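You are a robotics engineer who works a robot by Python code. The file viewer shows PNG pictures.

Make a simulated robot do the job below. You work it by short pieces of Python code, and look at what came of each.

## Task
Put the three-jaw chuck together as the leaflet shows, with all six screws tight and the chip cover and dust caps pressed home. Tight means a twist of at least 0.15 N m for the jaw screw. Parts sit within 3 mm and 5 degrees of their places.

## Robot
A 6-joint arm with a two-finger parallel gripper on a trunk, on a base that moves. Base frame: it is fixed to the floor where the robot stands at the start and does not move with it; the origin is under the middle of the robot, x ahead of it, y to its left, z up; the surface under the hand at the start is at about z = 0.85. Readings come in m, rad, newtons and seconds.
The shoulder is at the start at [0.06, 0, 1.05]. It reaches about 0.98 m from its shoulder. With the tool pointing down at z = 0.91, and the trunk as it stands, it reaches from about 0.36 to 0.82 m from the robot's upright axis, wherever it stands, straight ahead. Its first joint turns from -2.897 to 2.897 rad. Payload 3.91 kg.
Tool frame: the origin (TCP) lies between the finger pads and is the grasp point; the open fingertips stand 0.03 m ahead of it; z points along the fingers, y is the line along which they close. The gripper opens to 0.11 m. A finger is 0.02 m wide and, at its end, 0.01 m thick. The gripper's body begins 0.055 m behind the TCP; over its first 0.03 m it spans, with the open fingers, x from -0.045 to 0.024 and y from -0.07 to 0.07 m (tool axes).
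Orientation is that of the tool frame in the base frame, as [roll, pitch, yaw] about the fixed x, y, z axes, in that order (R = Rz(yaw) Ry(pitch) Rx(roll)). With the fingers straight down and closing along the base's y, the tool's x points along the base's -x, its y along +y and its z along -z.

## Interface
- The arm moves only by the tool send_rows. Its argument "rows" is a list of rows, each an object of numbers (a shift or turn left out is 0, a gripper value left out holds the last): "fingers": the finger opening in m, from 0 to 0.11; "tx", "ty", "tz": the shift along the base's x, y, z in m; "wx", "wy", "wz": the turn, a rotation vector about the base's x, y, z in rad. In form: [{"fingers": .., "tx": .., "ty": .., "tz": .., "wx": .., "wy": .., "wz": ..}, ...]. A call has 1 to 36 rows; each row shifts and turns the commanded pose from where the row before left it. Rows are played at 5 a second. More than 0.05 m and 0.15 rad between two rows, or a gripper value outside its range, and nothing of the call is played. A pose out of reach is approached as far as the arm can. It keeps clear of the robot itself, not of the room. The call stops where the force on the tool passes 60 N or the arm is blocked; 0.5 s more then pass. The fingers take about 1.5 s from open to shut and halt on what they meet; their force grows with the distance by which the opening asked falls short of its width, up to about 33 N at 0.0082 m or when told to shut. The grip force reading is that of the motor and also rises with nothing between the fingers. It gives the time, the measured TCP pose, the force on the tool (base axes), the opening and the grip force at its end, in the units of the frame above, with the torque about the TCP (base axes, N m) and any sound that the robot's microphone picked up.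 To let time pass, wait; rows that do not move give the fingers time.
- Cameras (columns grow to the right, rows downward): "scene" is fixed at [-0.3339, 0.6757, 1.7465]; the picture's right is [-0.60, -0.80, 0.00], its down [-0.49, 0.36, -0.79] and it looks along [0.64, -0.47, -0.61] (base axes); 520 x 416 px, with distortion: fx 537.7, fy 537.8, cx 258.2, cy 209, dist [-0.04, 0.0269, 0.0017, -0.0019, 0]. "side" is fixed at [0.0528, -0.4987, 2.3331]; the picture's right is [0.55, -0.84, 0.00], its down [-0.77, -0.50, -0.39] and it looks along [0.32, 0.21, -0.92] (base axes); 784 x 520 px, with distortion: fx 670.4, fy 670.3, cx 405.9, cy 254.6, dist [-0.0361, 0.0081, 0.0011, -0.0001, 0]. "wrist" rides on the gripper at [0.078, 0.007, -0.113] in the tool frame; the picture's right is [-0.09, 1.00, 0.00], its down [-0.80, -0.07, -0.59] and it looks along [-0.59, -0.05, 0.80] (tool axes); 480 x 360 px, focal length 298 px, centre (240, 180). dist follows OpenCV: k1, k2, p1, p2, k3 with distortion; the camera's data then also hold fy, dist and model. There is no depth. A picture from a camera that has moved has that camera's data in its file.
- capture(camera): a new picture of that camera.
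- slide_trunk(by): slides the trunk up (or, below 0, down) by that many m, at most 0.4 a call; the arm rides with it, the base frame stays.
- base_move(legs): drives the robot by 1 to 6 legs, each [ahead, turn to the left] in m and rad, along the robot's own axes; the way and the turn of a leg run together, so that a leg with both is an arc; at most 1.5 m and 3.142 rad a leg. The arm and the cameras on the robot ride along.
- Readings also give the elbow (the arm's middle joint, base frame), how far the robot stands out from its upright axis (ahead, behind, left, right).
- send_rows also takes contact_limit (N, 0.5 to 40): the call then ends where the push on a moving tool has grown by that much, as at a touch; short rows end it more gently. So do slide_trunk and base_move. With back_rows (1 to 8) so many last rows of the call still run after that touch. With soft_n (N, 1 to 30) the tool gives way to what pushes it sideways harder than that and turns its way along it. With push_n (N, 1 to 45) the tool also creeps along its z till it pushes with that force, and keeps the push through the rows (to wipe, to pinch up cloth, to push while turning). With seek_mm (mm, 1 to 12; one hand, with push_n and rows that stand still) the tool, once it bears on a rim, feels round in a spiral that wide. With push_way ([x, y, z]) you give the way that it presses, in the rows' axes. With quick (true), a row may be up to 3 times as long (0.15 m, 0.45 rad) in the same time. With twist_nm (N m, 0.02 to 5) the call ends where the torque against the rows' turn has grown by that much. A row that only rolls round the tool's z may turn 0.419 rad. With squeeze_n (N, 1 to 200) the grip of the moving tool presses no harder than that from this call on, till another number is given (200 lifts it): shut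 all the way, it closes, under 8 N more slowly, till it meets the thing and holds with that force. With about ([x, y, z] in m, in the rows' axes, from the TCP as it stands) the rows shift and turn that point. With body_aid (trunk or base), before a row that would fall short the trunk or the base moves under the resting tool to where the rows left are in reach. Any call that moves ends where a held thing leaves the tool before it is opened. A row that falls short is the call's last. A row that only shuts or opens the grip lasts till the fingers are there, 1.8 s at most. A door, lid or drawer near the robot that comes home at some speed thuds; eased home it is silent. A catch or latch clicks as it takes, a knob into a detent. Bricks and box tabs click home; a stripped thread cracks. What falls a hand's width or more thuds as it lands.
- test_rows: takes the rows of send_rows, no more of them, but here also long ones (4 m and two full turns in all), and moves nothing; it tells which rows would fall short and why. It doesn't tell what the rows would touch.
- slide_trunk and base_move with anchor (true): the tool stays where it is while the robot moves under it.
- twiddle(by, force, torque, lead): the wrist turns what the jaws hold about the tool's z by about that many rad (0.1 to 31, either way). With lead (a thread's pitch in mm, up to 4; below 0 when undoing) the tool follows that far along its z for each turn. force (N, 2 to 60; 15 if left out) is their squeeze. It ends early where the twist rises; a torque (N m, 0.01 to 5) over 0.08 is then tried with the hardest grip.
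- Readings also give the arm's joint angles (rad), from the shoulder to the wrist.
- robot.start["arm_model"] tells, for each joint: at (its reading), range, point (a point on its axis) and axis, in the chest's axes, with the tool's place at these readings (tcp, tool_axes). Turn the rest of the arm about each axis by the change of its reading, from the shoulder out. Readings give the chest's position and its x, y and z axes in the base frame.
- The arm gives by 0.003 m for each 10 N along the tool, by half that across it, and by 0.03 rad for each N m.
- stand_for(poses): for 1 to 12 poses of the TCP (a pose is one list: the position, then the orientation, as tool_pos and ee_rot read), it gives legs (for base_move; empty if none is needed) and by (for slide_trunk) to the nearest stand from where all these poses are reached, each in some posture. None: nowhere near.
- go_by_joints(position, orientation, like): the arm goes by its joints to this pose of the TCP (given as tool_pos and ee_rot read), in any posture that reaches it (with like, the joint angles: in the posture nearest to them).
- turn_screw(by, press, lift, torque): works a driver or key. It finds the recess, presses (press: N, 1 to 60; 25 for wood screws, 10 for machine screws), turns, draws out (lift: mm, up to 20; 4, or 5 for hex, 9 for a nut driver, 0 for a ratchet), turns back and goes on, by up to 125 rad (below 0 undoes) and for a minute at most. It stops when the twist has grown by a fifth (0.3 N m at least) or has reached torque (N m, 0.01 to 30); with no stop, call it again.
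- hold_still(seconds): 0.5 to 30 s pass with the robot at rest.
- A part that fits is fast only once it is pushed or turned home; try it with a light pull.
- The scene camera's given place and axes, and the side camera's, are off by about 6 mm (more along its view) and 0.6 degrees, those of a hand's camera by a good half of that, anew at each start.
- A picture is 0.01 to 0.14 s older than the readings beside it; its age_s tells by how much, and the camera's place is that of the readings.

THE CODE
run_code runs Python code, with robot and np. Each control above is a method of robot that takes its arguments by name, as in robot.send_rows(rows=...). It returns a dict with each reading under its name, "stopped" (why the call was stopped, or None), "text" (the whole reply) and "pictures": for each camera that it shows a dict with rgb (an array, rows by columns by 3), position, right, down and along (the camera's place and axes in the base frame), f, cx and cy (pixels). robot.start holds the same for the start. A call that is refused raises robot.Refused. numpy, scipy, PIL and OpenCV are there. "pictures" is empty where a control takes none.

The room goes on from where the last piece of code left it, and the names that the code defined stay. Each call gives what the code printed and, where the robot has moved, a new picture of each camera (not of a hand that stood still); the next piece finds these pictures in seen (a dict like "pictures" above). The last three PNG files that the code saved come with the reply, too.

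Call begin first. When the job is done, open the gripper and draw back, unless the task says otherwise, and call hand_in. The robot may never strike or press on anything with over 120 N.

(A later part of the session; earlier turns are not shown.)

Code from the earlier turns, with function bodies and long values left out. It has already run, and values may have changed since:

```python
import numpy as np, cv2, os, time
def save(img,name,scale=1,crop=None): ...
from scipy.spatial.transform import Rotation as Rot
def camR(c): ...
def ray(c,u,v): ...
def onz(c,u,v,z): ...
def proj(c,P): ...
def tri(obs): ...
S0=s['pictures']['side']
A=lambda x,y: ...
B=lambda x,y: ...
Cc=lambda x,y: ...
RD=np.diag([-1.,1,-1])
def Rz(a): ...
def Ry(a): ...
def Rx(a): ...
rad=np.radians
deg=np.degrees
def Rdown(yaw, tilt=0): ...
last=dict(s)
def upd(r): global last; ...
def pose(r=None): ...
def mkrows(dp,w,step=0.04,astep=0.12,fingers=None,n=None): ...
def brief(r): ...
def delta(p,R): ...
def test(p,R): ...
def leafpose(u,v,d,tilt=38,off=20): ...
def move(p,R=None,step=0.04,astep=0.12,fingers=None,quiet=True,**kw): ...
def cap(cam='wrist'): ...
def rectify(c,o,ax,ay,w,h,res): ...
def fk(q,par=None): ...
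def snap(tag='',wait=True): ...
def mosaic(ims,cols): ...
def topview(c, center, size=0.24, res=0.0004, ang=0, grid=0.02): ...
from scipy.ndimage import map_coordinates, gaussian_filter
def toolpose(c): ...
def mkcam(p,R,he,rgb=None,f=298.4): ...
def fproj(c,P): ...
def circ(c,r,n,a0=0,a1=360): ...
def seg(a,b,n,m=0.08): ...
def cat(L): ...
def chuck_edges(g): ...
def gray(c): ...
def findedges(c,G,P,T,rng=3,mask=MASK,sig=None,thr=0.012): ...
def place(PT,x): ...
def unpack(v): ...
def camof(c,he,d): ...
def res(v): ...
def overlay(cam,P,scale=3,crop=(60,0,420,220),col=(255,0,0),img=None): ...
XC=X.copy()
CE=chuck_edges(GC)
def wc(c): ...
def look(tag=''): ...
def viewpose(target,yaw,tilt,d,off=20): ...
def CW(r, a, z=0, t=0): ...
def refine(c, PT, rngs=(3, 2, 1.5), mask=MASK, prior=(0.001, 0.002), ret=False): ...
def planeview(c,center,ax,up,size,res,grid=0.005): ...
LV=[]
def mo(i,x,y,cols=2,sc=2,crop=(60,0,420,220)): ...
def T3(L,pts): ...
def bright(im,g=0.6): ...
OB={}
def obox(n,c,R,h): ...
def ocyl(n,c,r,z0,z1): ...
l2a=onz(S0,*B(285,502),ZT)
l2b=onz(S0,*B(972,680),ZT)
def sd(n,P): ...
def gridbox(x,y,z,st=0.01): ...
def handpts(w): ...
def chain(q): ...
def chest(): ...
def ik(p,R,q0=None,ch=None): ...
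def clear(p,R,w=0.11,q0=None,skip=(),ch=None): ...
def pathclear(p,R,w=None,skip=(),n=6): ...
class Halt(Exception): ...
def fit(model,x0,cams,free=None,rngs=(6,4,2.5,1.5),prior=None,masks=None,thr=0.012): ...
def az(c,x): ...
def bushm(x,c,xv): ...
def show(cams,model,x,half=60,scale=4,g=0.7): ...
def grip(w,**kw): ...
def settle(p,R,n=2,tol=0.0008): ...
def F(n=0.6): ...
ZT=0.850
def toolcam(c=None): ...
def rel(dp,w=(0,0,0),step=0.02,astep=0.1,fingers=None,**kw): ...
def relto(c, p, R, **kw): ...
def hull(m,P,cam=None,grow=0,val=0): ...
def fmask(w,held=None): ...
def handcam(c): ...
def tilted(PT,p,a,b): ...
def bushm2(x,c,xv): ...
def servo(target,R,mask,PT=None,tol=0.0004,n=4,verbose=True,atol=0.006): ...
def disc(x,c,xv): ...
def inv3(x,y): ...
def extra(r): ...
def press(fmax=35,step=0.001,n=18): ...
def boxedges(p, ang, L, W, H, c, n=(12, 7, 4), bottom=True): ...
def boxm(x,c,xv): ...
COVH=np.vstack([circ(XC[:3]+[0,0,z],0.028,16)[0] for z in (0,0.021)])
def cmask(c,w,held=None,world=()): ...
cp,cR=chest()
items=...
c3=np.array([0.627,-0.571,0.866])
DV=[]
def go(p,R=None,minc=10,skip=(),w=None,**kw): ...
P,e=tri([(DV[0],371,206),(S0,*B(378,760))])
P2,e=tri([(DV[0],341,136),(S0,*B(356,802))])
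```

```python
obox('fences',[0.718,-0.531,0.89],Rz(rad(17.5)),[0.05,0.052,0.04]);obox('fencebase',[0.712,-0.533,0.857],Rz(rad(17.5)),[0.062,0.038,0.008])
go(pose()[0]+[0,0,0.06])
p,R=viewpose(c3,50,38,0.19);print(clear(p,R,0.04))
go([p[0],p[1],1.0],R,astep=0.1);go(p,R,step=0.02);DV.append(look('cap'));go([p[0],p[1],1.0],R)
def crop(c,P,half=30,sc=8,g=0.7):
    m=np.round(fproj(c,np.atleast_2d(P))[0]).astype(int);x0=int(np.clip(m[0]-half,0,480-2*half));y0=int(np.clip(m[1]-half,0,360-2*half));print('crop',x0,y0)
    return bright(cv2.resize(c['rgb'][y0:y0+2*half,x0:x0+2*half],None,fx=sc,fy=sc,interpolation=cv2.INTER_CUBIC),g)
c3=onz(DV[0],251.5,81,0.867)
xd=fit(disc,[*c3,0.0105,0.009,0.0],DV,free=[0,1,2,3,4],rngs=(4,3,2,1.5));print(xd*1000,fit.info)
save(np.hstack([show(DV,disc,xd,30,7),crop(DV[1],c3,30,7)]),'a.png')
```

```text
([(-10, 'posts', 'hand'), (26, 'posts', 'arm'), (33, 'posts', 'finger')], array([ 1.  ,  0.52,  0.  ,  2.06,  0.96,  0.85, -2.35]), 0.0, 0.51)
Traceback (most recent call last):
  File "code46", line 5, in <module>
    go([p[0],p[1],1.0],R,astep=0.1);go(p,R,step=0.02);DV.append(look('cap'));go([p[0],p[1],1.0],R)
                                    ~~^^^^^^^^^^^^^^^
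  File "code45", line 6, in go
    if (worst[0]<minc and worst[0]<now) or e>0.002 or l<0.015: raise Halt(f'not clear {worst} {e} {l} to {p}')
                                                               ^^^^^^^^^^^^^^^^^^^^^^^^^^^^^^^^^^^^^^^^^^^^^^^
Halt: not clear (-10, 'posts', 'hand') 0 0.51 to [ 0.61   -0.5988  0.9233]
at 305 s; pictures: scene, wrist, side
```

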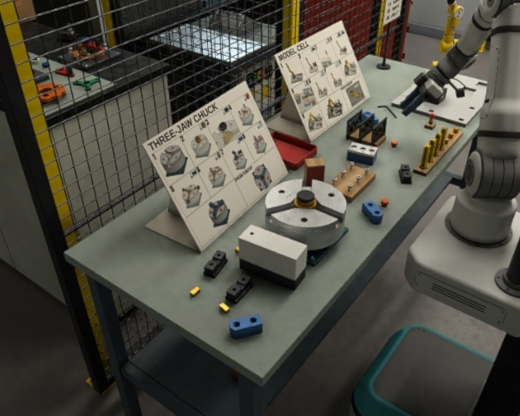

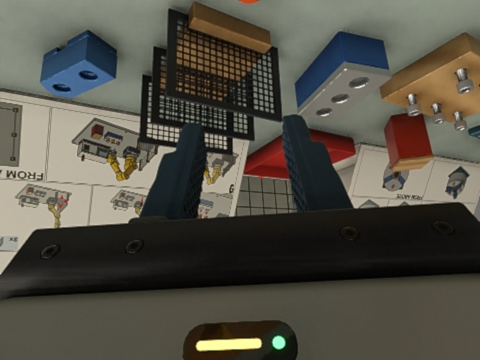

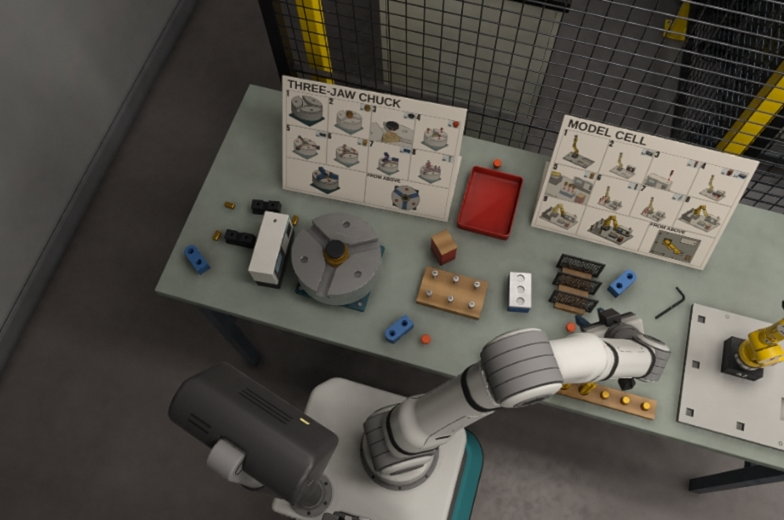

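```python
p,R=viewpose(c3,-35,33,0.19);print(clear(p,R,0.04))
go([0.62,-0.57,1.02],Rdown(10,5),astep=0.1)
go([p[0],p[1],1.0],R,astep=0.1);go(p,R,step=0.02);DV.append(look('cap'));go([p[0],p[1],1.0],R)
def crop(c,P,half=30,sc=8,g=0.7):
    m=np.round(fproj(c,np.atleast_2d(P))[0]).astype(int);x0=int(np.clip(m[0]-half,0,480-2*half));y0=int(np.clip(m[1]-half,0,360-2*half));print('crop',x0,y0)
    return bright(cv2.resize(c['rgb'][y0:y0+2*half,x0:x0+2*half],None,fx=sc,fy=sc,interpolation=cv2.INTER_CUBIC),g)
c3=onz(DV[0],251.5,81,0.867)
xd=fit(disc,[*c3,0.0105,0.009,0.0],DV,free=[0,1,2,3,4],rngs=(4,3,2,1.5));print(xd*1000,fit.info)
save(np.hstack([show(DV,disc,xd,30,7),crop(DV[1],c3,30,7)]),'a.png')
```

```text
([(5, 'posts', 'hand'), (30, 'fences', 'finger'), (38, 'fencebase', 'finger')], array([ 0.59,  0.31,  0.  ,  2.41,  0.92, -0.21, -0.65]), 0.0, 0.16)
Traceback (most recent call last):
  File "code47", line 4, in <module>
    go([p[0],p[1],1.0],R,astep=0.1);go(p,R,step=0.02);DV.append(look('cap'));go([p[0],p[1],1.0],R)
                                    ~~^^^^^^^^^^^^^^^
  File "code45", line 6, in go
    if (worst[0]<minc and worst[0]<now) or e>0.002 or l<0.015: raise Halt(f'not clear {worst} {e} {l} to {p}')
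                                                               ^^^^^^^^^^^^^^^^^^^^^^^^^^^^^^^^^^^^^^^^^^^^^^^
Halt: not clear (5, 'posts', 'hand') 0 0.16 to [ 0.602  -0.5594  0.9259]
at 310 s; pictures: scene, wrist, side
```

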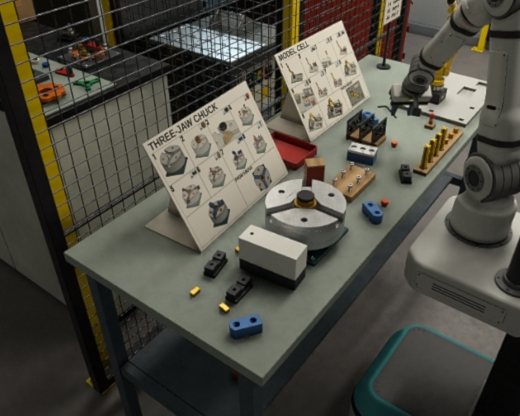

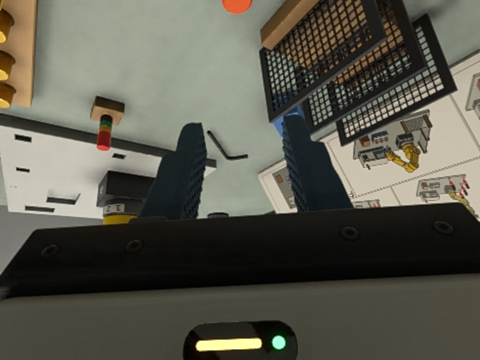

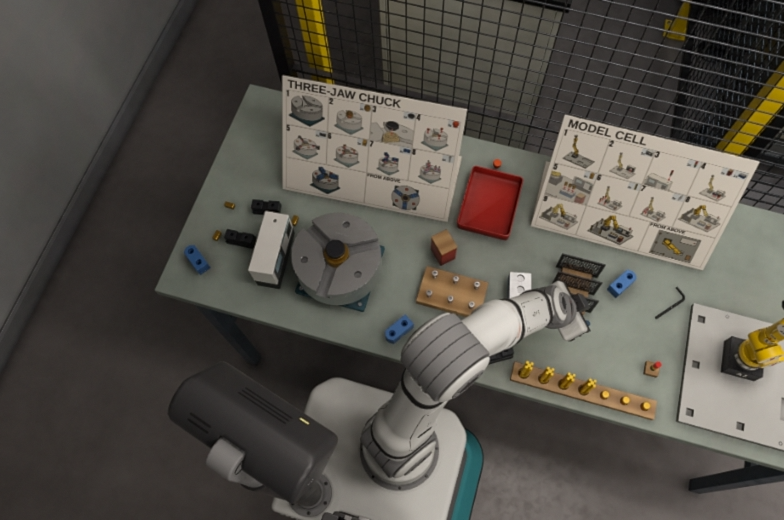

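```python
print(last['joint angles'])
go([0.602,-0.56,1.0],Rdown(-20,20),astep=0.05)
go([0.602,-0.56,0.955],Rdown(-20,20),step=0.015);DV.append(look('cap'));go([0.602,-0.56,1.0])
def crop(c,P,half=30,sc=8,g=0.7):
    m=np.round(fproj(c,np.atleast_2d(P))[0]).astype(int);x0=int(np.clip(m[0]-half,0,480-2*half));y0=int(np.clip(m[1]-half,0,360-2*half));print('crop',x0,y0)
    return bright(cv2.resize(c['rgb'][y0:y0+2*half,x0:x0+2*half],None,fx=sc,fy=sc,interpolation=cv2.INTER_CUBIC),g)
c3=onz(DV[0],251.5,81,0.867)
xd=fit(disc,[*c3,0.0105,0.009,0.0],DV,free=[0,1,2,3,4],rngs=(4,3,2,1.5));print(xd*1000,fit.info)
save(np.hstack([show(DV,disc,xd,30,7),crop(DV[1],c3,30,7)]),'a.png')
```

```text
[0.597, 0.127, 0.0, 2.358, -1.009, 0.185, 1.26]
[ 620.23   -571.8361  867.4474   10.3499   12.0856    0.    ] (108, 128, 0.18)
crop 203 52
at 314 s; pictures: scene, wrist, side, a.png
```

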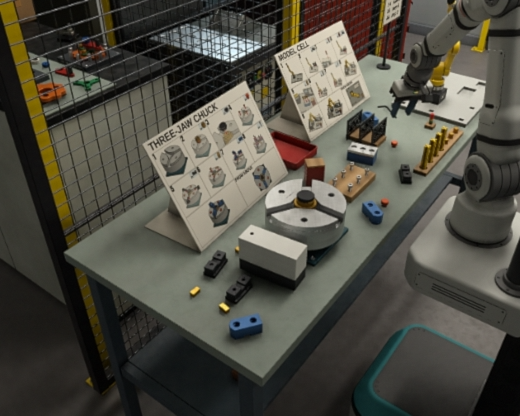

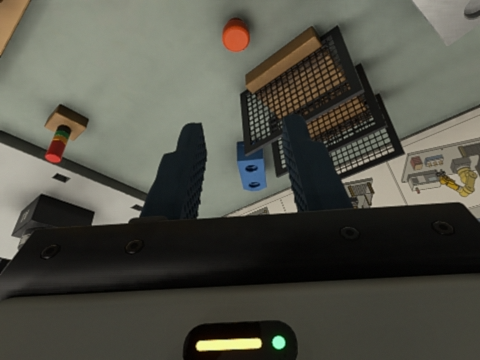

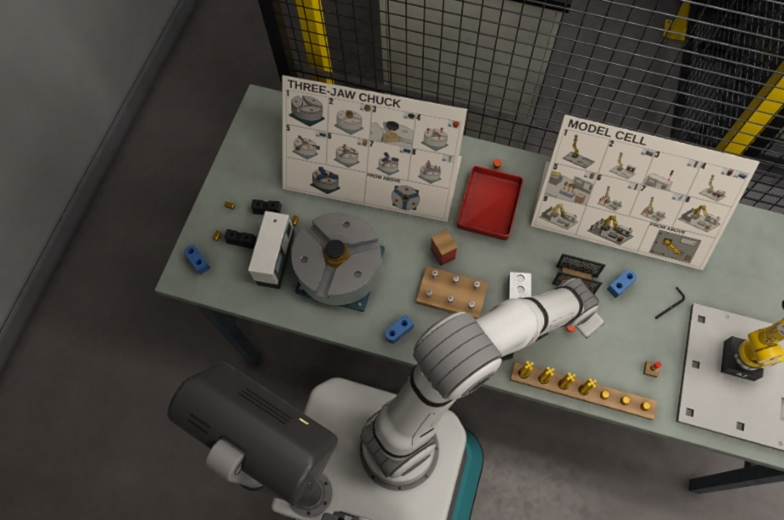

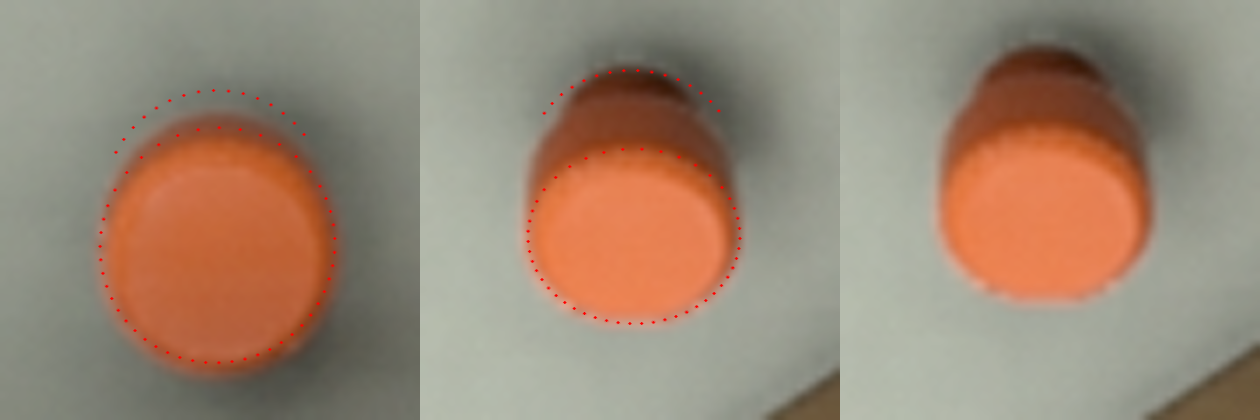

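```python
def redG(c):
    k=dict(c);f=c['rgb'].astype(np.float32)+8;a=np.clip((f[...,0]-f[...,1])/(f[...,0]+f[...,1])/0.35,0,1)*0.3
    k['G']=gaussian_filter(np.dstack([a,a,a]),(0.4,0.4,0));return k
def capm(x,c,xv):
    a=az(c,xv);return cat([circ(x[:3]-[0,0,0.001],x[3],24,a+85,a+275),circ(x[:3]-[0,0,x[4]],x[3],8,a+45,a+80),circ(x[:3]-[0,0,x[4]],x[3],8,a-80,a-45)])
DR=[redG(c) for c in DV]
xd=fit(capm,[0.6205,-0.572,0.868,0.0105,0.008],DR,rngs=(3,2,1.5));print(xd*1000,fit.info)
save(show(DR,capm,xd,30,7),'a.png')
```

```text
[ 620.5024 -572.0251  868.3572   10.3113    8.0316] (67, 80, 0.19)
at 314 s; pictures: a.png
```

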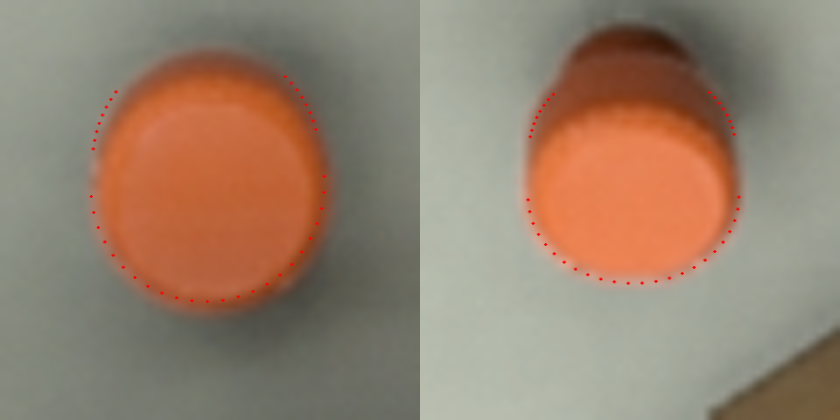

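```python
CAPP=np.array([0.8683,0.0104,0.008])
def pickcap(xy,yaw,zh=0.93):
    R=Rdown(yaw)
    go([xy[0],xy[1],zh],R,step=0.02,minc=7)
    c=look('cap');k=redG(c)
    m=(k['G'][...,0]>0.2)&(fmask(last['gripper_width'])>0);u0=fproj(c,np.array([[xy[0],xy[1],0.866]]))[0]
    n,lab,st,cen=cv2.connectedComponentsWithStats(m.astype(np.uint8));j=min((i for i in range(1,n) if 400<st[i,4]<2500),key=lambda i:np.linalg.norm(cen[i]-u0))
    p=onz(c,*cen[j],0.8635);x=fit(capm,[p[0],p[1],*CAPP],[k],free=[0,1],rngs=(3,2,1.5),masks=[fmask(0.036)]);print('cap',p,x[:2],fit.info)
    assert np.linalg.norm(x[:2]-xy)<0.015
    r=relto(c,[x[0],x[1],0.8895],R,step=0.01,contact_limit=5)
    r=grip(0,squeeze_n=20);brief(r);assert 0.017<r['gripper_width']<0.023
    rel([0,0,0.07],step=0.015)
    c=look('cap held');h=redG(handcam(c))
    xh=fit(capm,[0,0,-0.0212,*CAPP[1:]],[h],free=[0,1],rngs=(4,3,2,1.5),masks=[fmask(0.021)],prior=np.array([.003,.001,.002,1,1]));print('held',xh*1000,fit.info)
    save(show([h],capm,xh,35,5),'a.png');return xh
go([0.62,-0.572,1.0],Rdown(16.6),fingers=0.036)
xh=pickcap([0.6205,-0.572],16.6)
def overcap(a,yaw,xh,world=()):
    R=Rdown(yaw);H=CW(0.072,a)
    go([*pose()[0][:2],1.05]);go([H[0],H[1],1.04],R)
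    tgt=np.array([H[0],H[1],XC[2]+0.0395+0.004])-R@RD@[xh[0],xh[1],0]
    go(tgt,R,step=0.015,minc=8);c=look()
    held=np.vstack([circ(xh[:3]-[0,0,z],0.011,20)[0] for z in (0,0.018)])@RD
    mk=cmask(c,0.021,held,[COVH,*world]);c=servo(tgt,R,mk,tol=0.0005,n=5);return c,tgt,mk
c,tgt,mk=overcap(0,16.6,xh)
save(overlay(c,place(CE,XC)[0],2),'b.png')
```

```text
cap [ 0.6214 -0.5703  0.8635] [ 0.6216 -0.5703] (40, 40, 0.16)
t 320.9 p [ 0.6213 -0.5712  0.8894] rot [-3.141 -0.002 -2.85 ] F [-0.5, 0.2, 0.3] T [-0.03, 0.02, 0.02] w 0.0196 g 18.9 stop: None
held [  1.0753  -0.4351 -21.2     10.4      8.    ] (31, 40, 0.24)
 servo [-0.31  0.19 -1.23] [-0.36  0.3  -0.25] corr [-0.  -0.4 -0.9] 88 0.22
 servo [-0.92  1.64 -0.61] [-0.1  -0.04  0.54] corr [ 0.4 -0.6 -1.1] 88 0.17
 servo [-0.38 -0.55  0.4 ] [ 0.14 -0.04 -0.23] corr [ 0.6  0.6 -1.2] 91 0.19
 servo [ 0.85 -0.28 -0.33] [ 0.06 -0.06 -0.28] corr [-0.6 -0.2 -1.2] 93 0.14
 servo [-0.66 -0.16 -0.01] [ 0.08 -0.05  0.31] corr [-0.3 -0.2  0.3] 89 0.18
 servo [-0.81 -0.18  0.49] [ 0.11 -0.04 -0.27] corr [ 0.1 -0.1 -0.2] 91 0.15
at 335 s; pictures: scene, wrist, side, a.png, b.png
```

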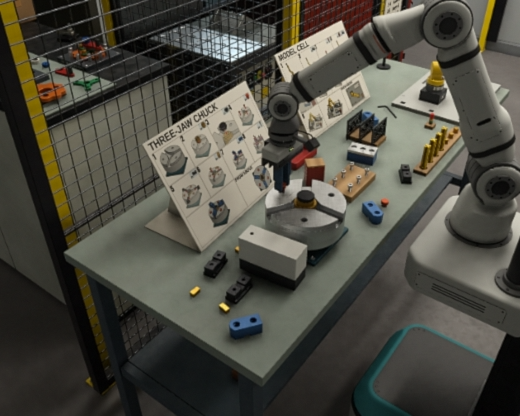

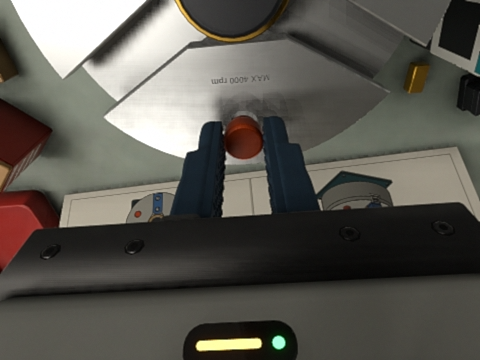

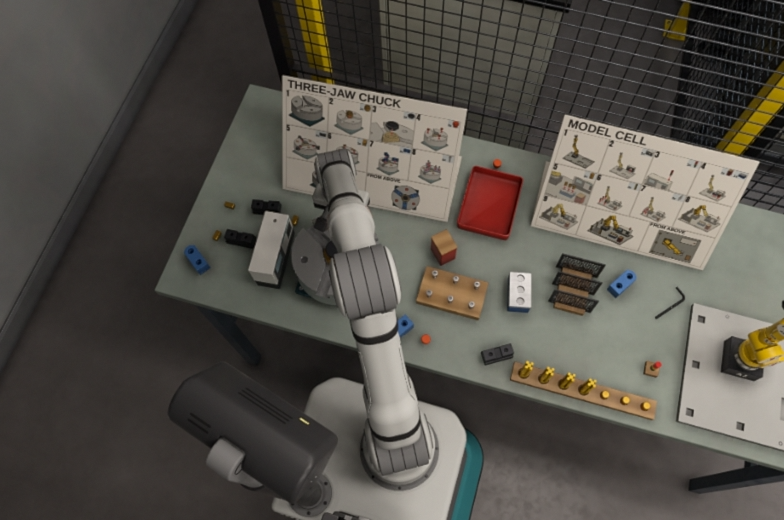

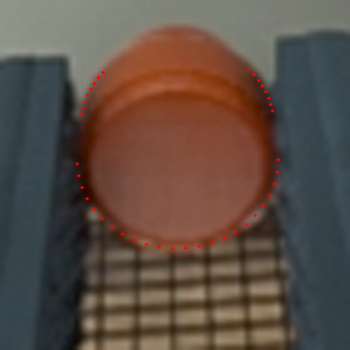

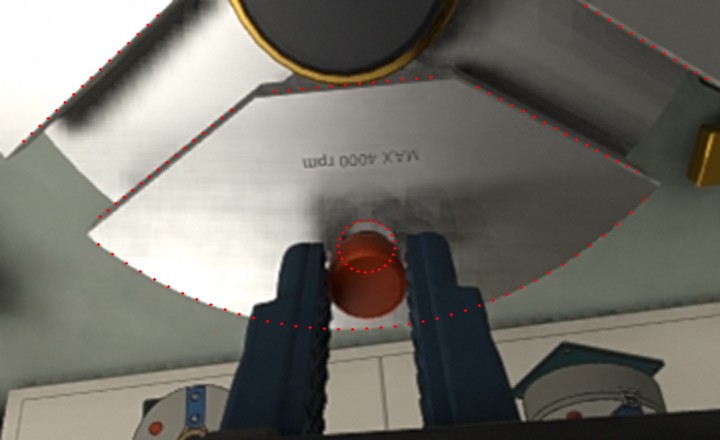

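```python
def servo(target,R,mask,PT=None,tol=0.0005,n=6,verbose=False,atol=0.008,ztol=0.001):
    for i in range(n+1):
        c=refine(look('servo'),PT if PT is not None else place(CE,XC),mask=mask)
        dp=np.array(target)-c['tp'];w=Rot.from_matrix(R@c['tR'].T).as_rotvec()
        done=(np.linalg.norm(dp[:2])<tol and abs(dp[2])<ztol and np.linalg.norm(w)<atol*1.3) or i==n
        if verbose or done: print(' servo',i,np.round(dp*1000,2),np.round(deg(w),2),'corr',np.round(c['d'][:3]*1000,1),c['n'],round(c['rms'],2))
        if done: return c
        g=1 if np.linalg.norm(dp)>0.003 else 0.7
        rel(dp*g,w*0.7 if np.linalg.norm(w)>atol else (0,0,0),step=0.01)
c=servo(tgt,Rdown(16.6),mk,verbose=True)
r=rel([0,0,-0.018],step=0.001,contact_limit=6);brief(r);print(extra(r))
print(F());c=refine(look(),place(CE,XC),mask=mk);print((c['tp']-tgt)*1000)
```

```text
servo 0 [-0.83 -0.18  0.42] [ 0.1  -0.05 -0.25] corr [ 0.2 -0.1 -0.1] 90 0.18
 servo 1 [-0.82 -0.19  0.43] [ 0.11 -0.05 -0.26] corr [ 0.2 -0.1 -0.1] 90 0.15
 servo 2 [ 0.49 -0.14  0.58] [ 0.13 -0.07 -0.23] corr [ 0.6  0.1 -0.4] 92 0.16
 servo 3 [ 0.35 -0.05 -0.08] [ 0.07 -0.06 -0.25] corr [-0.4  0.3 -1. ] 94 0.16
  STOP: stopped in row 11: the force on the tool changed by as much as was ask
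t 340.5 p [ 0.5205 -0.0255  0.9976] rot [ 3.141 -0.002 -2.85 ] F [2.2, -0.1, 1.0] T [-0.02, 0.0, -0.05] w 0.0196 g 18.5 stop: stopped in row 11: the force on the tool changed by as much as was asked; the commanded pose now lies on the row's line, as far along as the tool got
["stopped in row 11: the force on the tool changed by as much as was asked; the commanded pose now lies on the row's line, as far along as the tool got"]
(array([-0.1,  0.5,  0.6]), array([ 0.05, -0.02, -0.01]))
[ 0.3549  0.2704 -6.5297]
at 342 s; pictures: scene, wrist, side
```

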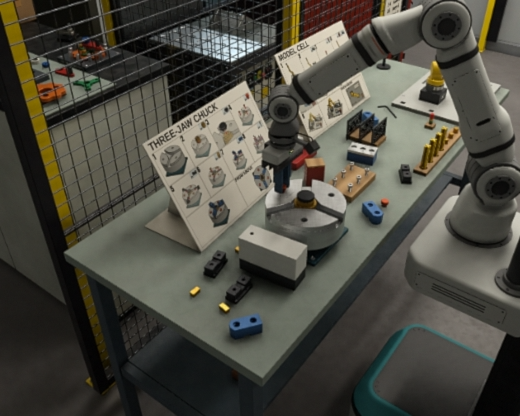

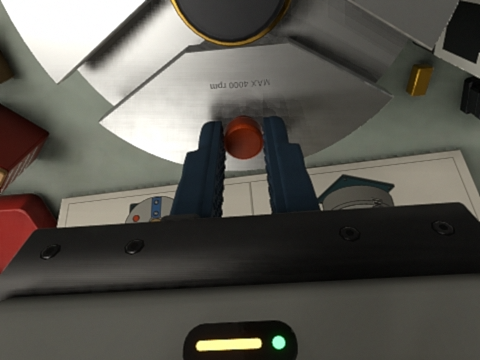

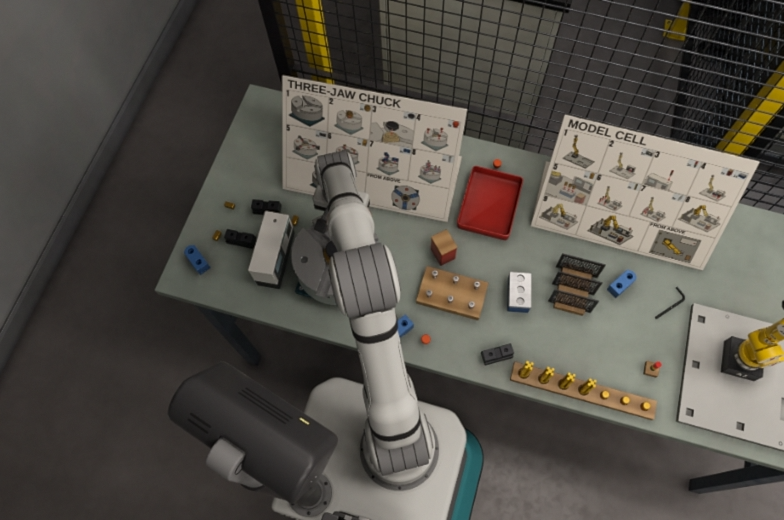

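```python
press(16,0.001,14)
c=refine(look(),place(CE,XC),mask=mk);print((c['tp']-tgt)*1000)
```

```text
0.9976 [ 0.7 -0.3  2.2] 
   0.9972 [1.3 2.  5.6] 
   0.9957 [2.5 2.7 0.9] 
   0.9943 [1.8 0.9 1.6] 
   0.9941 [1.1 1.7 1.4] 
   0.9929 [2.2 3.8 0.9] 
   0.9908 [2.1 1.  2.7] 
   0.9908 [1.2 2.3 4.7] 
   0.9908 [2.  1.2 6.8] 
   0.9907 [1.9 2.4 8.8] 
   0.9907 [ 2.1  2.6 10.7] ['heard: snap']
   0.9907 [ 2.  -0.4 13.3] 
   0.9906 [ 4.5  2.5 13.5] 
   0.9903 [ 4.5  2.  14.3] 
[  0.6059   0.2044 -13.8224]
at 347 s; pictures: scene, wrist, side
```

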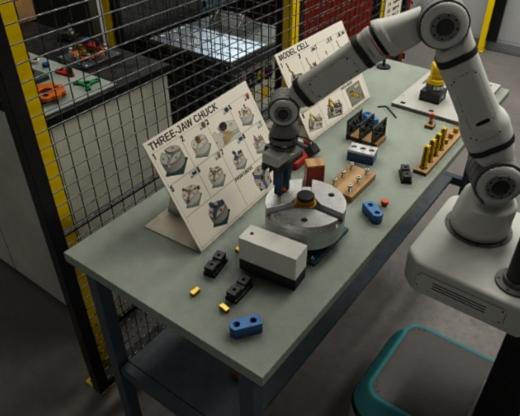

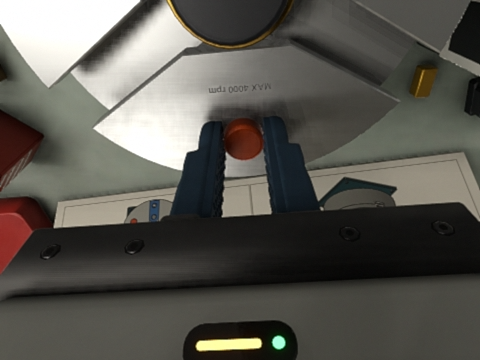

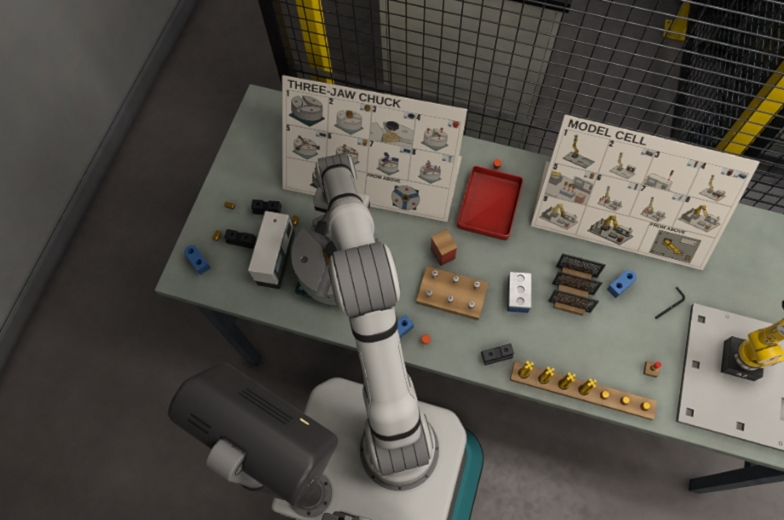

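```python
def finishcap(a):
    rel([0,0,0.004],step=0.002);grip(0.036);rel([0,0,0.018],step=0.006);grip(0.002)
    r=rel([0,0,-0.014],step=0.001,contact_limit=4);print(' top at',r['tool_pos'][2]-0.03)
    rows=[{'tz':-0.001}]*8+[{}]*2;r=upd(robot.send_rows(rows=rows));print(' pressed',r['tool_pos'][2]-0.03,r['contact_force'],extra(r))
    rel([0,0,0.012],step=0.004);rel([0,0,0.05],fingers=0.036)
finishcap(0)
def caph(a): return np.vstack([circ(CW(0.072,a,z),0.011,12)[0] for z in (0,0.01)])
c2=np.array([0.907,-0.214,0.866])
print(OB['leaf2'][1],l2a,l2b)
for yaw in (16.6,-20,60,106.6,-73): print(yaw,clear([0.907,-0.214,0.889],Rdown(yaw),0.036,q0=[0,1,0,1,0,1,0]))
go([0.62,-0.25,1.07],Rdown(16.6));go([0.84,-0.24,1.05],Rdown(16.6,0))
c=look('cap2');save(bright(c['rgb'][:230]),'a.png',2)
```

```text
STOP: stopped in row 8: the force on the tool changed by as much as was aske
 top at 0.9702
 pressed 0.9701 [-0.2, 0.2, 18.8] ['mean force: [-0.94, -0.58, 18.79]']
[ 0.9396 -0.5489  0.9852] [ 0.8072 -0.3698  0.8535] [ 0.9305 -0.7714  0.8535]
16.6 ([(8, 'table', 'finger'), (19, 'leaf1', 'arm'), (21, 'tray', 'finger')], array([ 0.05,  1.18,  0.  ,  0.69,  0.  ,  1.27, -0.05]), 0.0, 0.66)
-20 ([(1, 'tray', 'finger'), (8, 'table', 'finger'), (10, 'leaf1', 'hand')], array([0.05, 1.18, 0.  , 0.69, 0.  , 1.27, 0.59]), 0.0, 0.66)
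60 ([(-1, 'tray', 'finger'), (8, 'fence', 'hand'), (8, 'table', 'finger')], array([ 0.05,  1.18,  0.  ,  0.69,  0.  ,  1.27, -0.81]), 0.0, 0.66)
106.6 ([(-1, 'tray', 'finger'), (8, 'table', 'finger'), (10, 'leaf2', 'hand')], array([ 0.05,  1.18,  0.  ,  0.69,  0.  ,  1.27, -1.62]), 0.0, 0.66)
-73 ([(-1, 'tray', 'finger'), (8, 'table', 'finger'), (18, 'fence', 'hand')], array([0.05, 1.18, 0.  , 0.69, 0.  , 1.27, 1.51]), 0.0, 0.66)
at 363 s; pictures: scene, wrist, side, a.png
```

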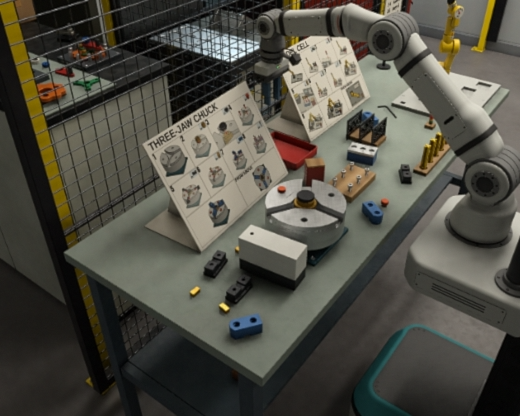

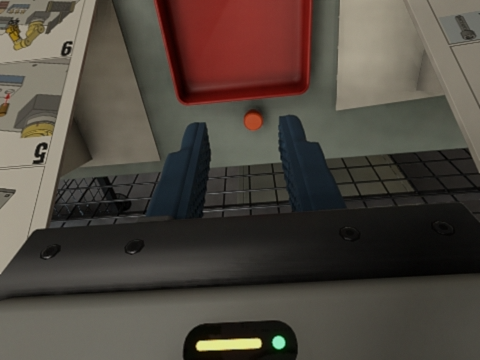

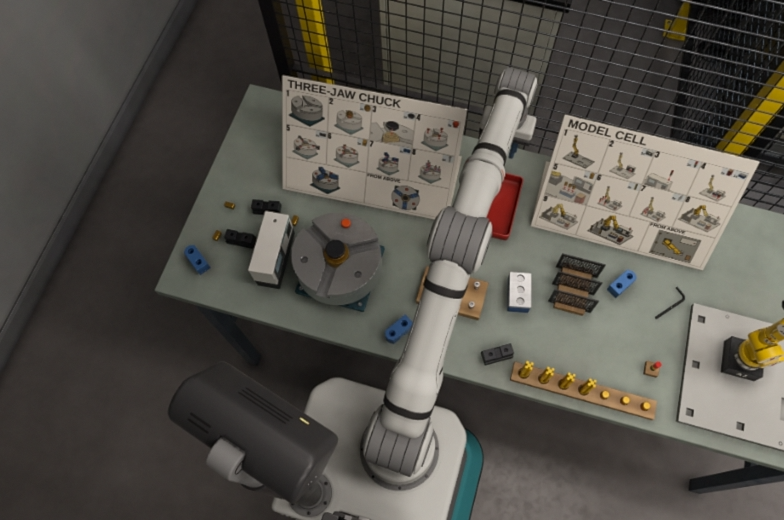

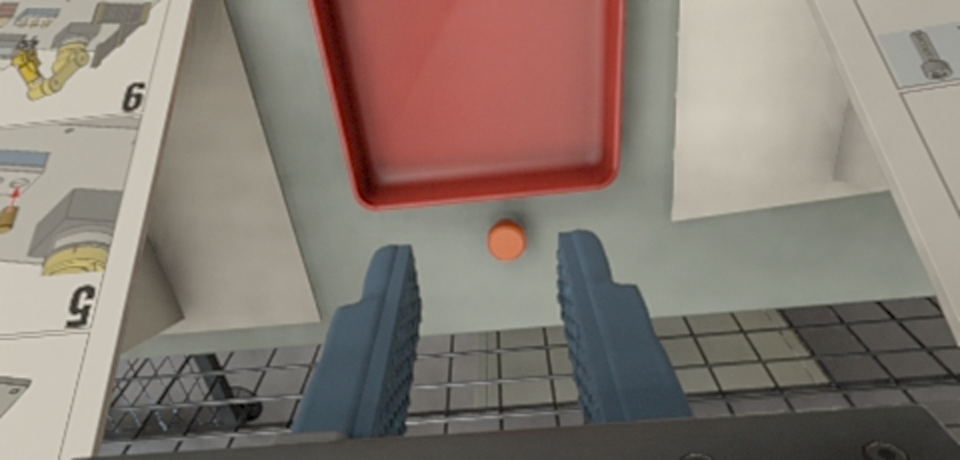

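```python
def obedges(n):
    o=OB[n];L=[]
    for ax in range(3):
        for s1 in (1,-1):
            for s2 in (1,-1):
                a=np.zeros(3);i,j=[k for k in range(3) if k!=ax];a[i]=s1*o[3][i];a[j]=s2*o[3][j];b=a.copy();a[ax]=-o[3][ax];b[ax]=o[3][ax]
                L.append(seg(a,b,40,0)[0]@o[2].T+o[1])
    return np.vstack(L)
def front(c,P): return P[((P-c['position'])@c['Rm'])[:,2]>0.02]
p2=onz(c,253,120,0.866);print(p2,onz(c,253,99,0.875))
save(overlay(c,front(c,np.vstack([obedges(n) for n in ('leaf1','leaf2','tray')])),2,(0,0,480,240)),'a.png')
for yaw in (10,16.6): print(clear([p2[0],p2[1],0.889],Rdown(yaw),0.036),clear([p2[0],p2[1],0.95],Rdown(yaw),0.036))
```

```text
[ 0.9024 -0.2168  0.866 ] [ 0.876  -0.2229  0.875 ]
([(8, 'table', 'finger'), (12, 'tray', 'finger'), (21, 'leaf1', 'arm')], array([0.05, 1.15, 0.  , 0.74, 0.  , 1.24, 0.06]), 0.0, 0.71) ([(25, 'leaf1', 'hand'), (31, 'leaf1', 'arm'), (32, 'fence', 'arm')], array([0.05, 1.1 , 0.  , 0.68, 0.  , 1.36, 0.06]), 0.0, 0.65)
([(8, 'table', 'finger'), (16, 'tray', 'finger'), (21, 'leaf1', 'arm')], array([ 0.05,  1.15,  0.  ,  0.74,  0.  ,  1.24, -0.05]), 0.0, 0.71) ([(21, 'leaf1', 'hand'), (31, 'leaf1', 'arm'), (32, 'fence', 'arm')], array([ 0.05,  1.1 ,  0.  ,  0.68,  0.  ,  1.36, -0.05]), 0.0, 0.65)
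at 363 s; pictures: a.png
```

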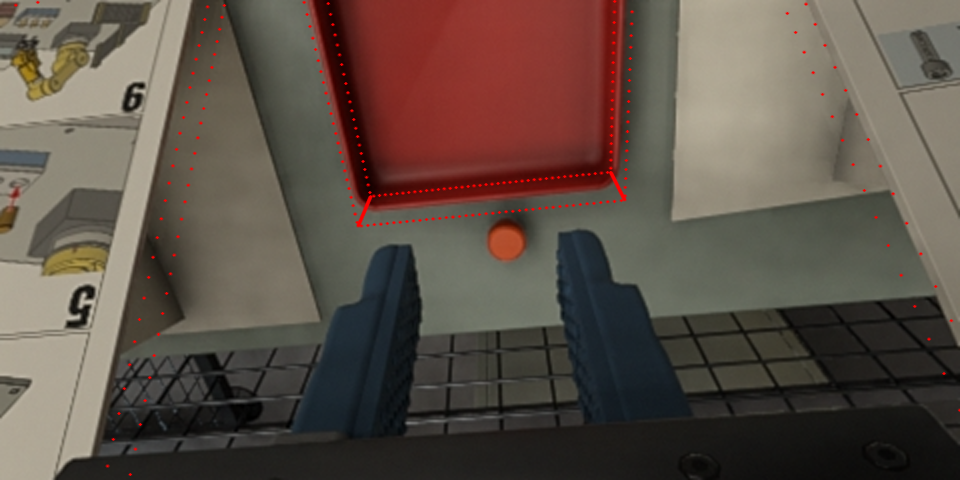

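```python
go([0.87,-0.235,0.96],Rdown(16.6),step=0.02)
xh=pickcap(p2[:2],16.6)
go([0.87,-0.24,0.97],step=0.02);go([0.70,-0.29,1.03],step=0.03);go([0.56,-0.2,1.06])
c,tgt,mk=overcap(120,136.6,xh,[caph(0)])
def pushcap(n=26):
    r=rel([0,0,-0.018],step=0.001,contact_limit=6);print(' first touch',(r['tool_pos'][2]-tgt[2])*1000)
    log=[]
    for i in range(14):
        r=rel([0,0,-0.001]);f=np.array(r['contact_force']);log.append((round((r['tool_pos'][2]-tgt[2])*1000,1),list(f.round(0)),*extra(r)))
        if f[2]>13 or any('snap' in e for e in extra(r)): break
    print([tuple(map(str,l)) if len(l)>2 else (l[0],[float(v) for v in l[1]]) for l in log[-4:]])
    return any('snap' in str(l) for l in log)
ok=pushcap();print(ok)
if ok: finishcap(120)
```

```text
cap [ 0.9036 -0.2147  0.8635] [ 0.9037 -0.2146] (40, 40, 0.06)
t 370.8 p [ 0.9031 -0.2156  0.8891] rot [ 3.142 -0.001 -2.85 ] F [0.1, 0.2, 0.2] T [0.04, 0.01, 0.02] w 0.0195 g 19.5 stop: None
held [  0.5932  -0.5741 -21.2     10.4      8.    ] (33, 40, 0.2)
 servo 2 [-0.15 -0.24  0.23] [-0.23  0.08 -0.17] corr [ 0.4 -0.8 -0.6] 90 0.3
  STOP: stopped in row 17: the force on the tool changed by as much as was ask
 first touch -12.728204046944413
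[(np.float64(-12.7), [-3.0, 1.0, 3.0]), (np.float64(-12.7), [-1.0, -1.0, 6.0]), (np.float64(-12.8), [0.0, -0.0, 9.0]), ('-12.8', '[np.float64(-0.0), np.float64(-1.0), np.float64(11.0)]', 'heard: snap')]
True
  STOP: stopped in row 12: the force on the tool changed by as much as was ask
 top at 0.9712000000000001
 pressed 0.9711000000000001 [-1.2, -0.8, 17.0] ['mean force: [-0.39, -0.89, 17.26]']
at 402 s; pictures: scene, wrist, side, a.png
```

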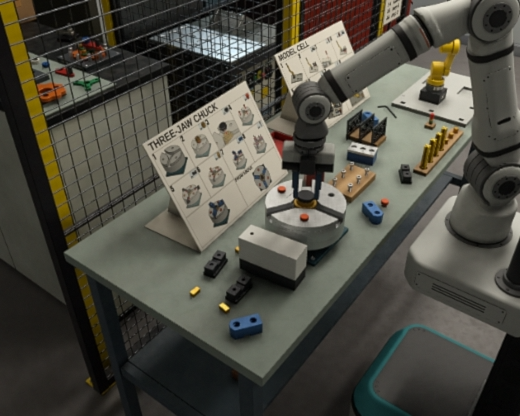

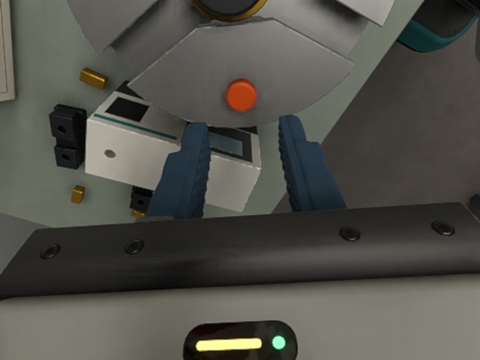

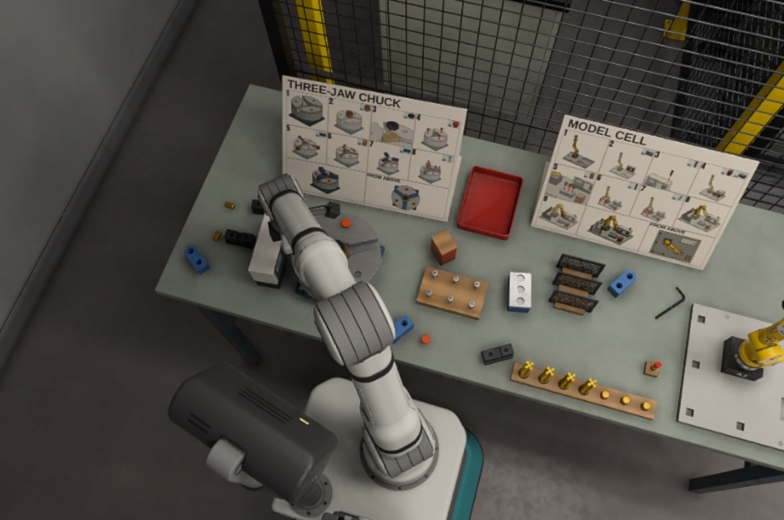

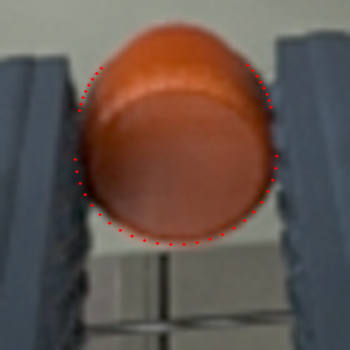

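```python
go([0.45,-0.1,1.1],Rdown(70));go([0.52,-0.28,1.1],Rdown(16.6))
r=upd(robot.base_move(legs=[[-0.06,0]]));print(r['robot x, y, heading'],extra(r),r['chest position'],r['stopped'])
ocyl('jaw2',[0.408,-0.246],0.04,ZT,0.885)
go([0.42,-0.312,1.02],Rdown(16.6))
xh=pickcap([0.415,-0.312],16.6)
go([0.43,-0.3,1.04],Rdown(0));go([0.44,-0.2,1.05],Rdown(-50))
c,tgt,mk=overcap(240,-103.4,xh,[caph(0),caph(120)])
ok=pushcap();print(ok)
if ok: finishcap(240)
```

```text
[0.0632, -0.4298, 0.29] [] [0.0654, -0.4268, 1.0498] None
cap [ 0.4185 -0.3083  0.8635] [ 0.4186 -0.3082] (40, 40, 0.08)
t 415.0 p [ 0.4172 -0.309   0.8892] rot [ 3.139 -0.008 -2.851] F [-0.1, -0.6, 0.8] T [-0.01, 0.02, -0.01] w 0.0198 g 18.0 stop: None
held [  0.2725  -0.4247 -21.2     10.4      8.    ] (34, 40, 0.28)
 servo 2 [ 0.25 -0.17  0.08] [ 0.36 -0.1  -0.2 ] corr [0.2 0.6 0.5] 91 0.16
  STOP: stopped in row 18: the force on the tool changed by as much as was ask
 first touch -13.928204046944392
[(np.float64(-14.0), [1.0, -1.0, 3.0]), (np.float64(-14.0), [1.0, 0.0, 7.0]), (np.float64(-14.0), [1.0, 1.0, 8.0]), ('-14.0', '[np.float64(2.0), np.float64(1.0), np.float64(11.0)]', 'heard: snap')]
True
  STOP: stopped in row 10: the force on the tool changed by as much as was ask
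 top at 0.9701
 pressed 0.9699 [-0.6, -0.9, 19.5] ['mean force: [-0.92, -0.76, 20.32]']
at 443 s; pictures: scene, wrist, side, a.png
```

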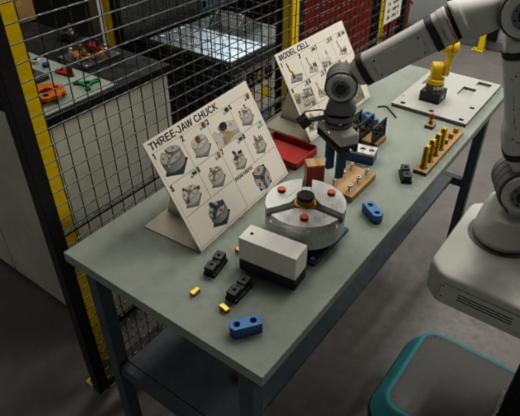

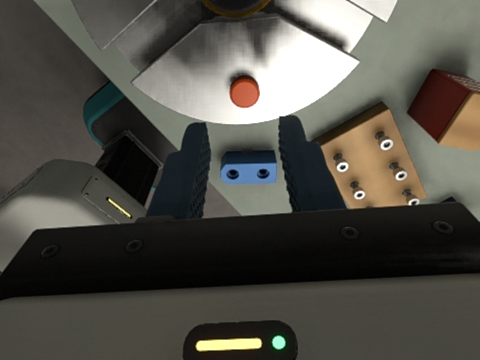

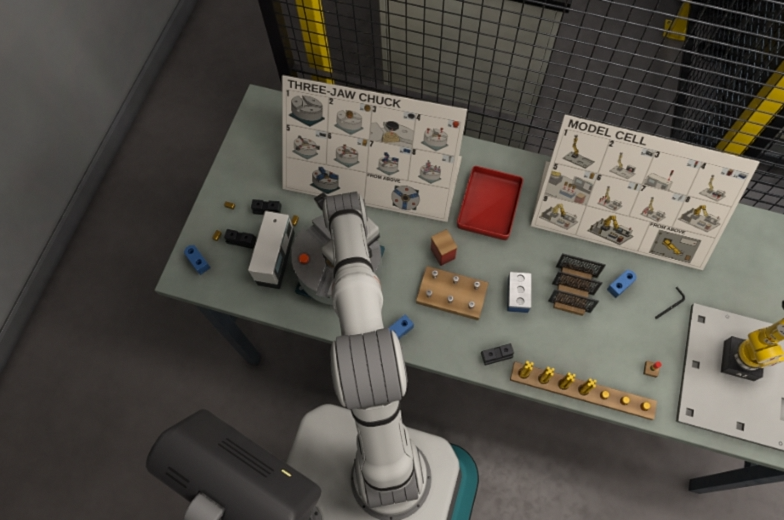

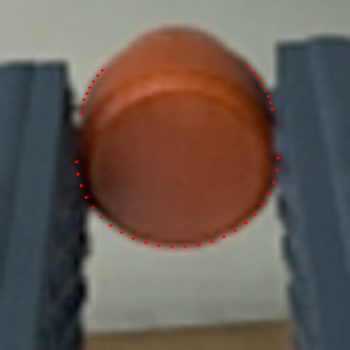

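```python
def mjm(x,c,xv):
    L,W,S=0.068,0.023,0.013;l=[]
    for sg in (1,-1):
        l+=[circ([sg*0.018,0,0],x[4],14),seg([sg*L/2,-W/2,0],[sg*L/2,W/2,0],8,.12),seg([sg*S/2,-W/2,0],[sg*S/2,W/2,0],6,.12)]
        for s2 in (1,-1): l.append(seg([sg*S/2,s2*W/2,0],[sg*L/2,s2*W/2,0],8,.1))
    P,T=cat(l);M=Rz(x[3])
    if len(x)>5: M=M@Ry(x[5])
    return P@M.T+x[:3],T@M.T
xA=fit(mjm,[0.3859,0.2015,0.8785,np.arctan2(0.0338,-0.0126),0.0042],LV[1:4],rngs=(3,2,1.5),thr=0.006);print(xA*1000,deg(xA[3]),fit.info)
xB=fit(mjm,[0.4871,0.1996,0.8785,np.arctan2(0.0318,-0.0171),0.0042],LV[0:3],rngs=(3,2,1.5),thr=0.006);print(xB*1000,deg(xB[3]),fit.info)
ims_=[]
for x in (xA,xB):
    x1=fit(mjm,x,[LV[2]],free=[0,1],rngs=(2,1.5),thr=0.006);M=Rz(x1[3])
    ims_.append(planeview(LV[2],x1[:3]+M@[0.034,0,-0.014],M[:,1],[0,0,1],(0.05,0.05),0.0001))
x1=fit(mjm,xA,[LV[2]],free=[0,1],rngs=(2,1.5),thr=0.006);M=Rz(x1[3])
ims_.append(planeview(LV[2],x1[:3]+M@[0,0,-0.018],M[:,1],-M[:,0],(0.05,0.09),0.00018))
save(bright(np.hstack([i[:499] for i in ims_]),0.4),'a.png')
```

```text
[ 385.8877  201.3545  878.3897 1927.1314    4.1559] 110.41649655746065 (241, 264, 0.39)
[ 487.4796  199.8001  878.4442 2064.3197    4.0126] 118.27680528794794 (259, 264, 0.29)
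at 443 s; pictures: a.png
```

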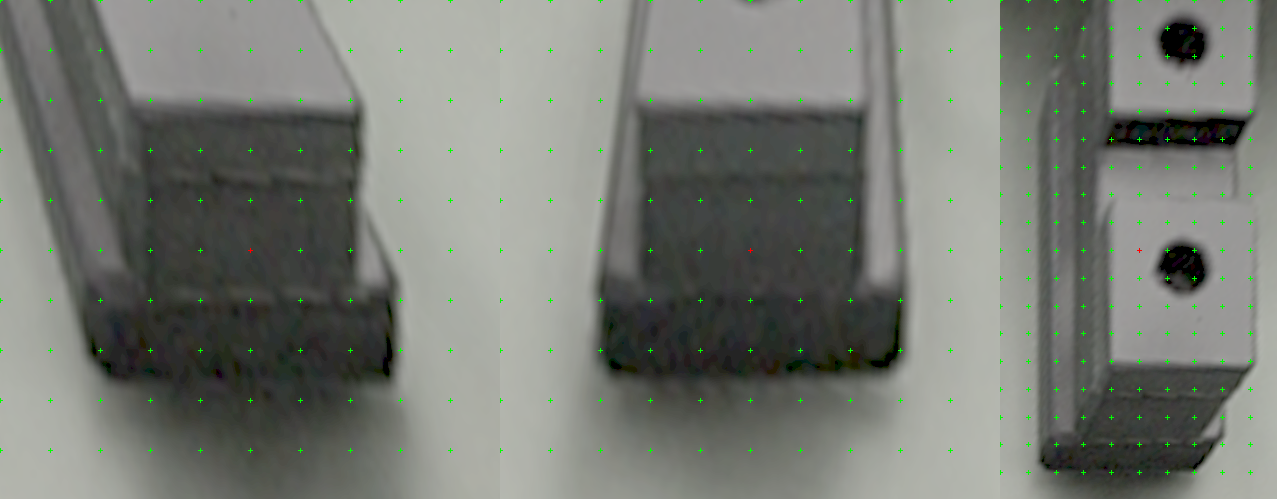

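```python
for a in (0,120,240): ocyl(f'cap{a}',CW(0.072,a),0.011,0.95,0.971)
h1=onz(S0,*A(1283,1177),0.878);h2=onz(S0,*A(1345,1160),0.878);print(h1,h2,deg(np.arctan2(*(h2-h1)[1::-1])))
m3=(h1+h2)/2;ang=np.arctan2(*(h2-h1)[1::-1])
go([0.46,-0.3,1.05],Rdown(-60),fingers=0.05)
fw=Rz(ang)@[1,0,0]
go([*(m3-fw*0.02)[:2],1.0],Rdown(deg(ang)))
go([*(m3-fw*0.02)[:2],0.96],Rdown(deg(ang)),step=0.02)
c=look('mj3')
def coarse(model,x,c,mask,rx=0.008,ra=6,ia=3,cap_=0.012):
    Gs=gaussian_filter(c['G'].mean(2),0.9);gy,gx=np.gradient(Gs);best=(-1,)
    for da in (np.arange(-ra,ra+.1,2) if ra else [0]):
        xx=np.array(x,float)
        if ra: xx[ia]+=rad(da)
        P,T=model(xx,c,xx);uv=fproj(c,P);t=fproj(c,P+T*1e-4)-uv;t/=np.linalg.norm(t,axis=1,keepdims=True);n=np.c_[-t[:,1],t[:,0]]
        for dx in np.arange(-rx,rx+1e-6,0.0008):
            for dy in np.arange(-rx,rx+1e-6,0.0008):
                q=fproj(c,P+[dx,dy,0]);qq=[q[:,1],q[:,0]]
                v=np.abs(map_coordinates(gx,qq,order=1)*n[:,0]+map_coordinates(gy,qq,order=1)*n[:,1])*map_coordinates(mask,qq,order=0)
                sc=np.minimum(v,cap_).sum()
                if sc>best[0]: best=(sc,xx+np.r_[dx,dy,np.zeros(len(xx)-2)])
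    return best[1]
x=coarse(mjm,[*m3[:2],0.8784,ang,0.0041],c,fmask(0.05),0.01)
x=fit(mjm,x,[c],free=[0,1,3],rngs=(2,1.5),masks=[fmask(.05)],thr=0.006);print(x*1000,deg(x[3]),fit.info);x3=x
save(show([c],mjm,x,70,4,0.5),'a.png')
```

```text
[ 0.4685 -0.4506  0.878 ] [ 0.4957 -0.4746  0.878 ] -41.403183902890724
[ 475.5374 -463.0051  878.4    -689.5545    4.1   ] -39.50856497355026 (57, 88, 0.35)
at 448 s; pictures: scene, wrist, side, a.png
```

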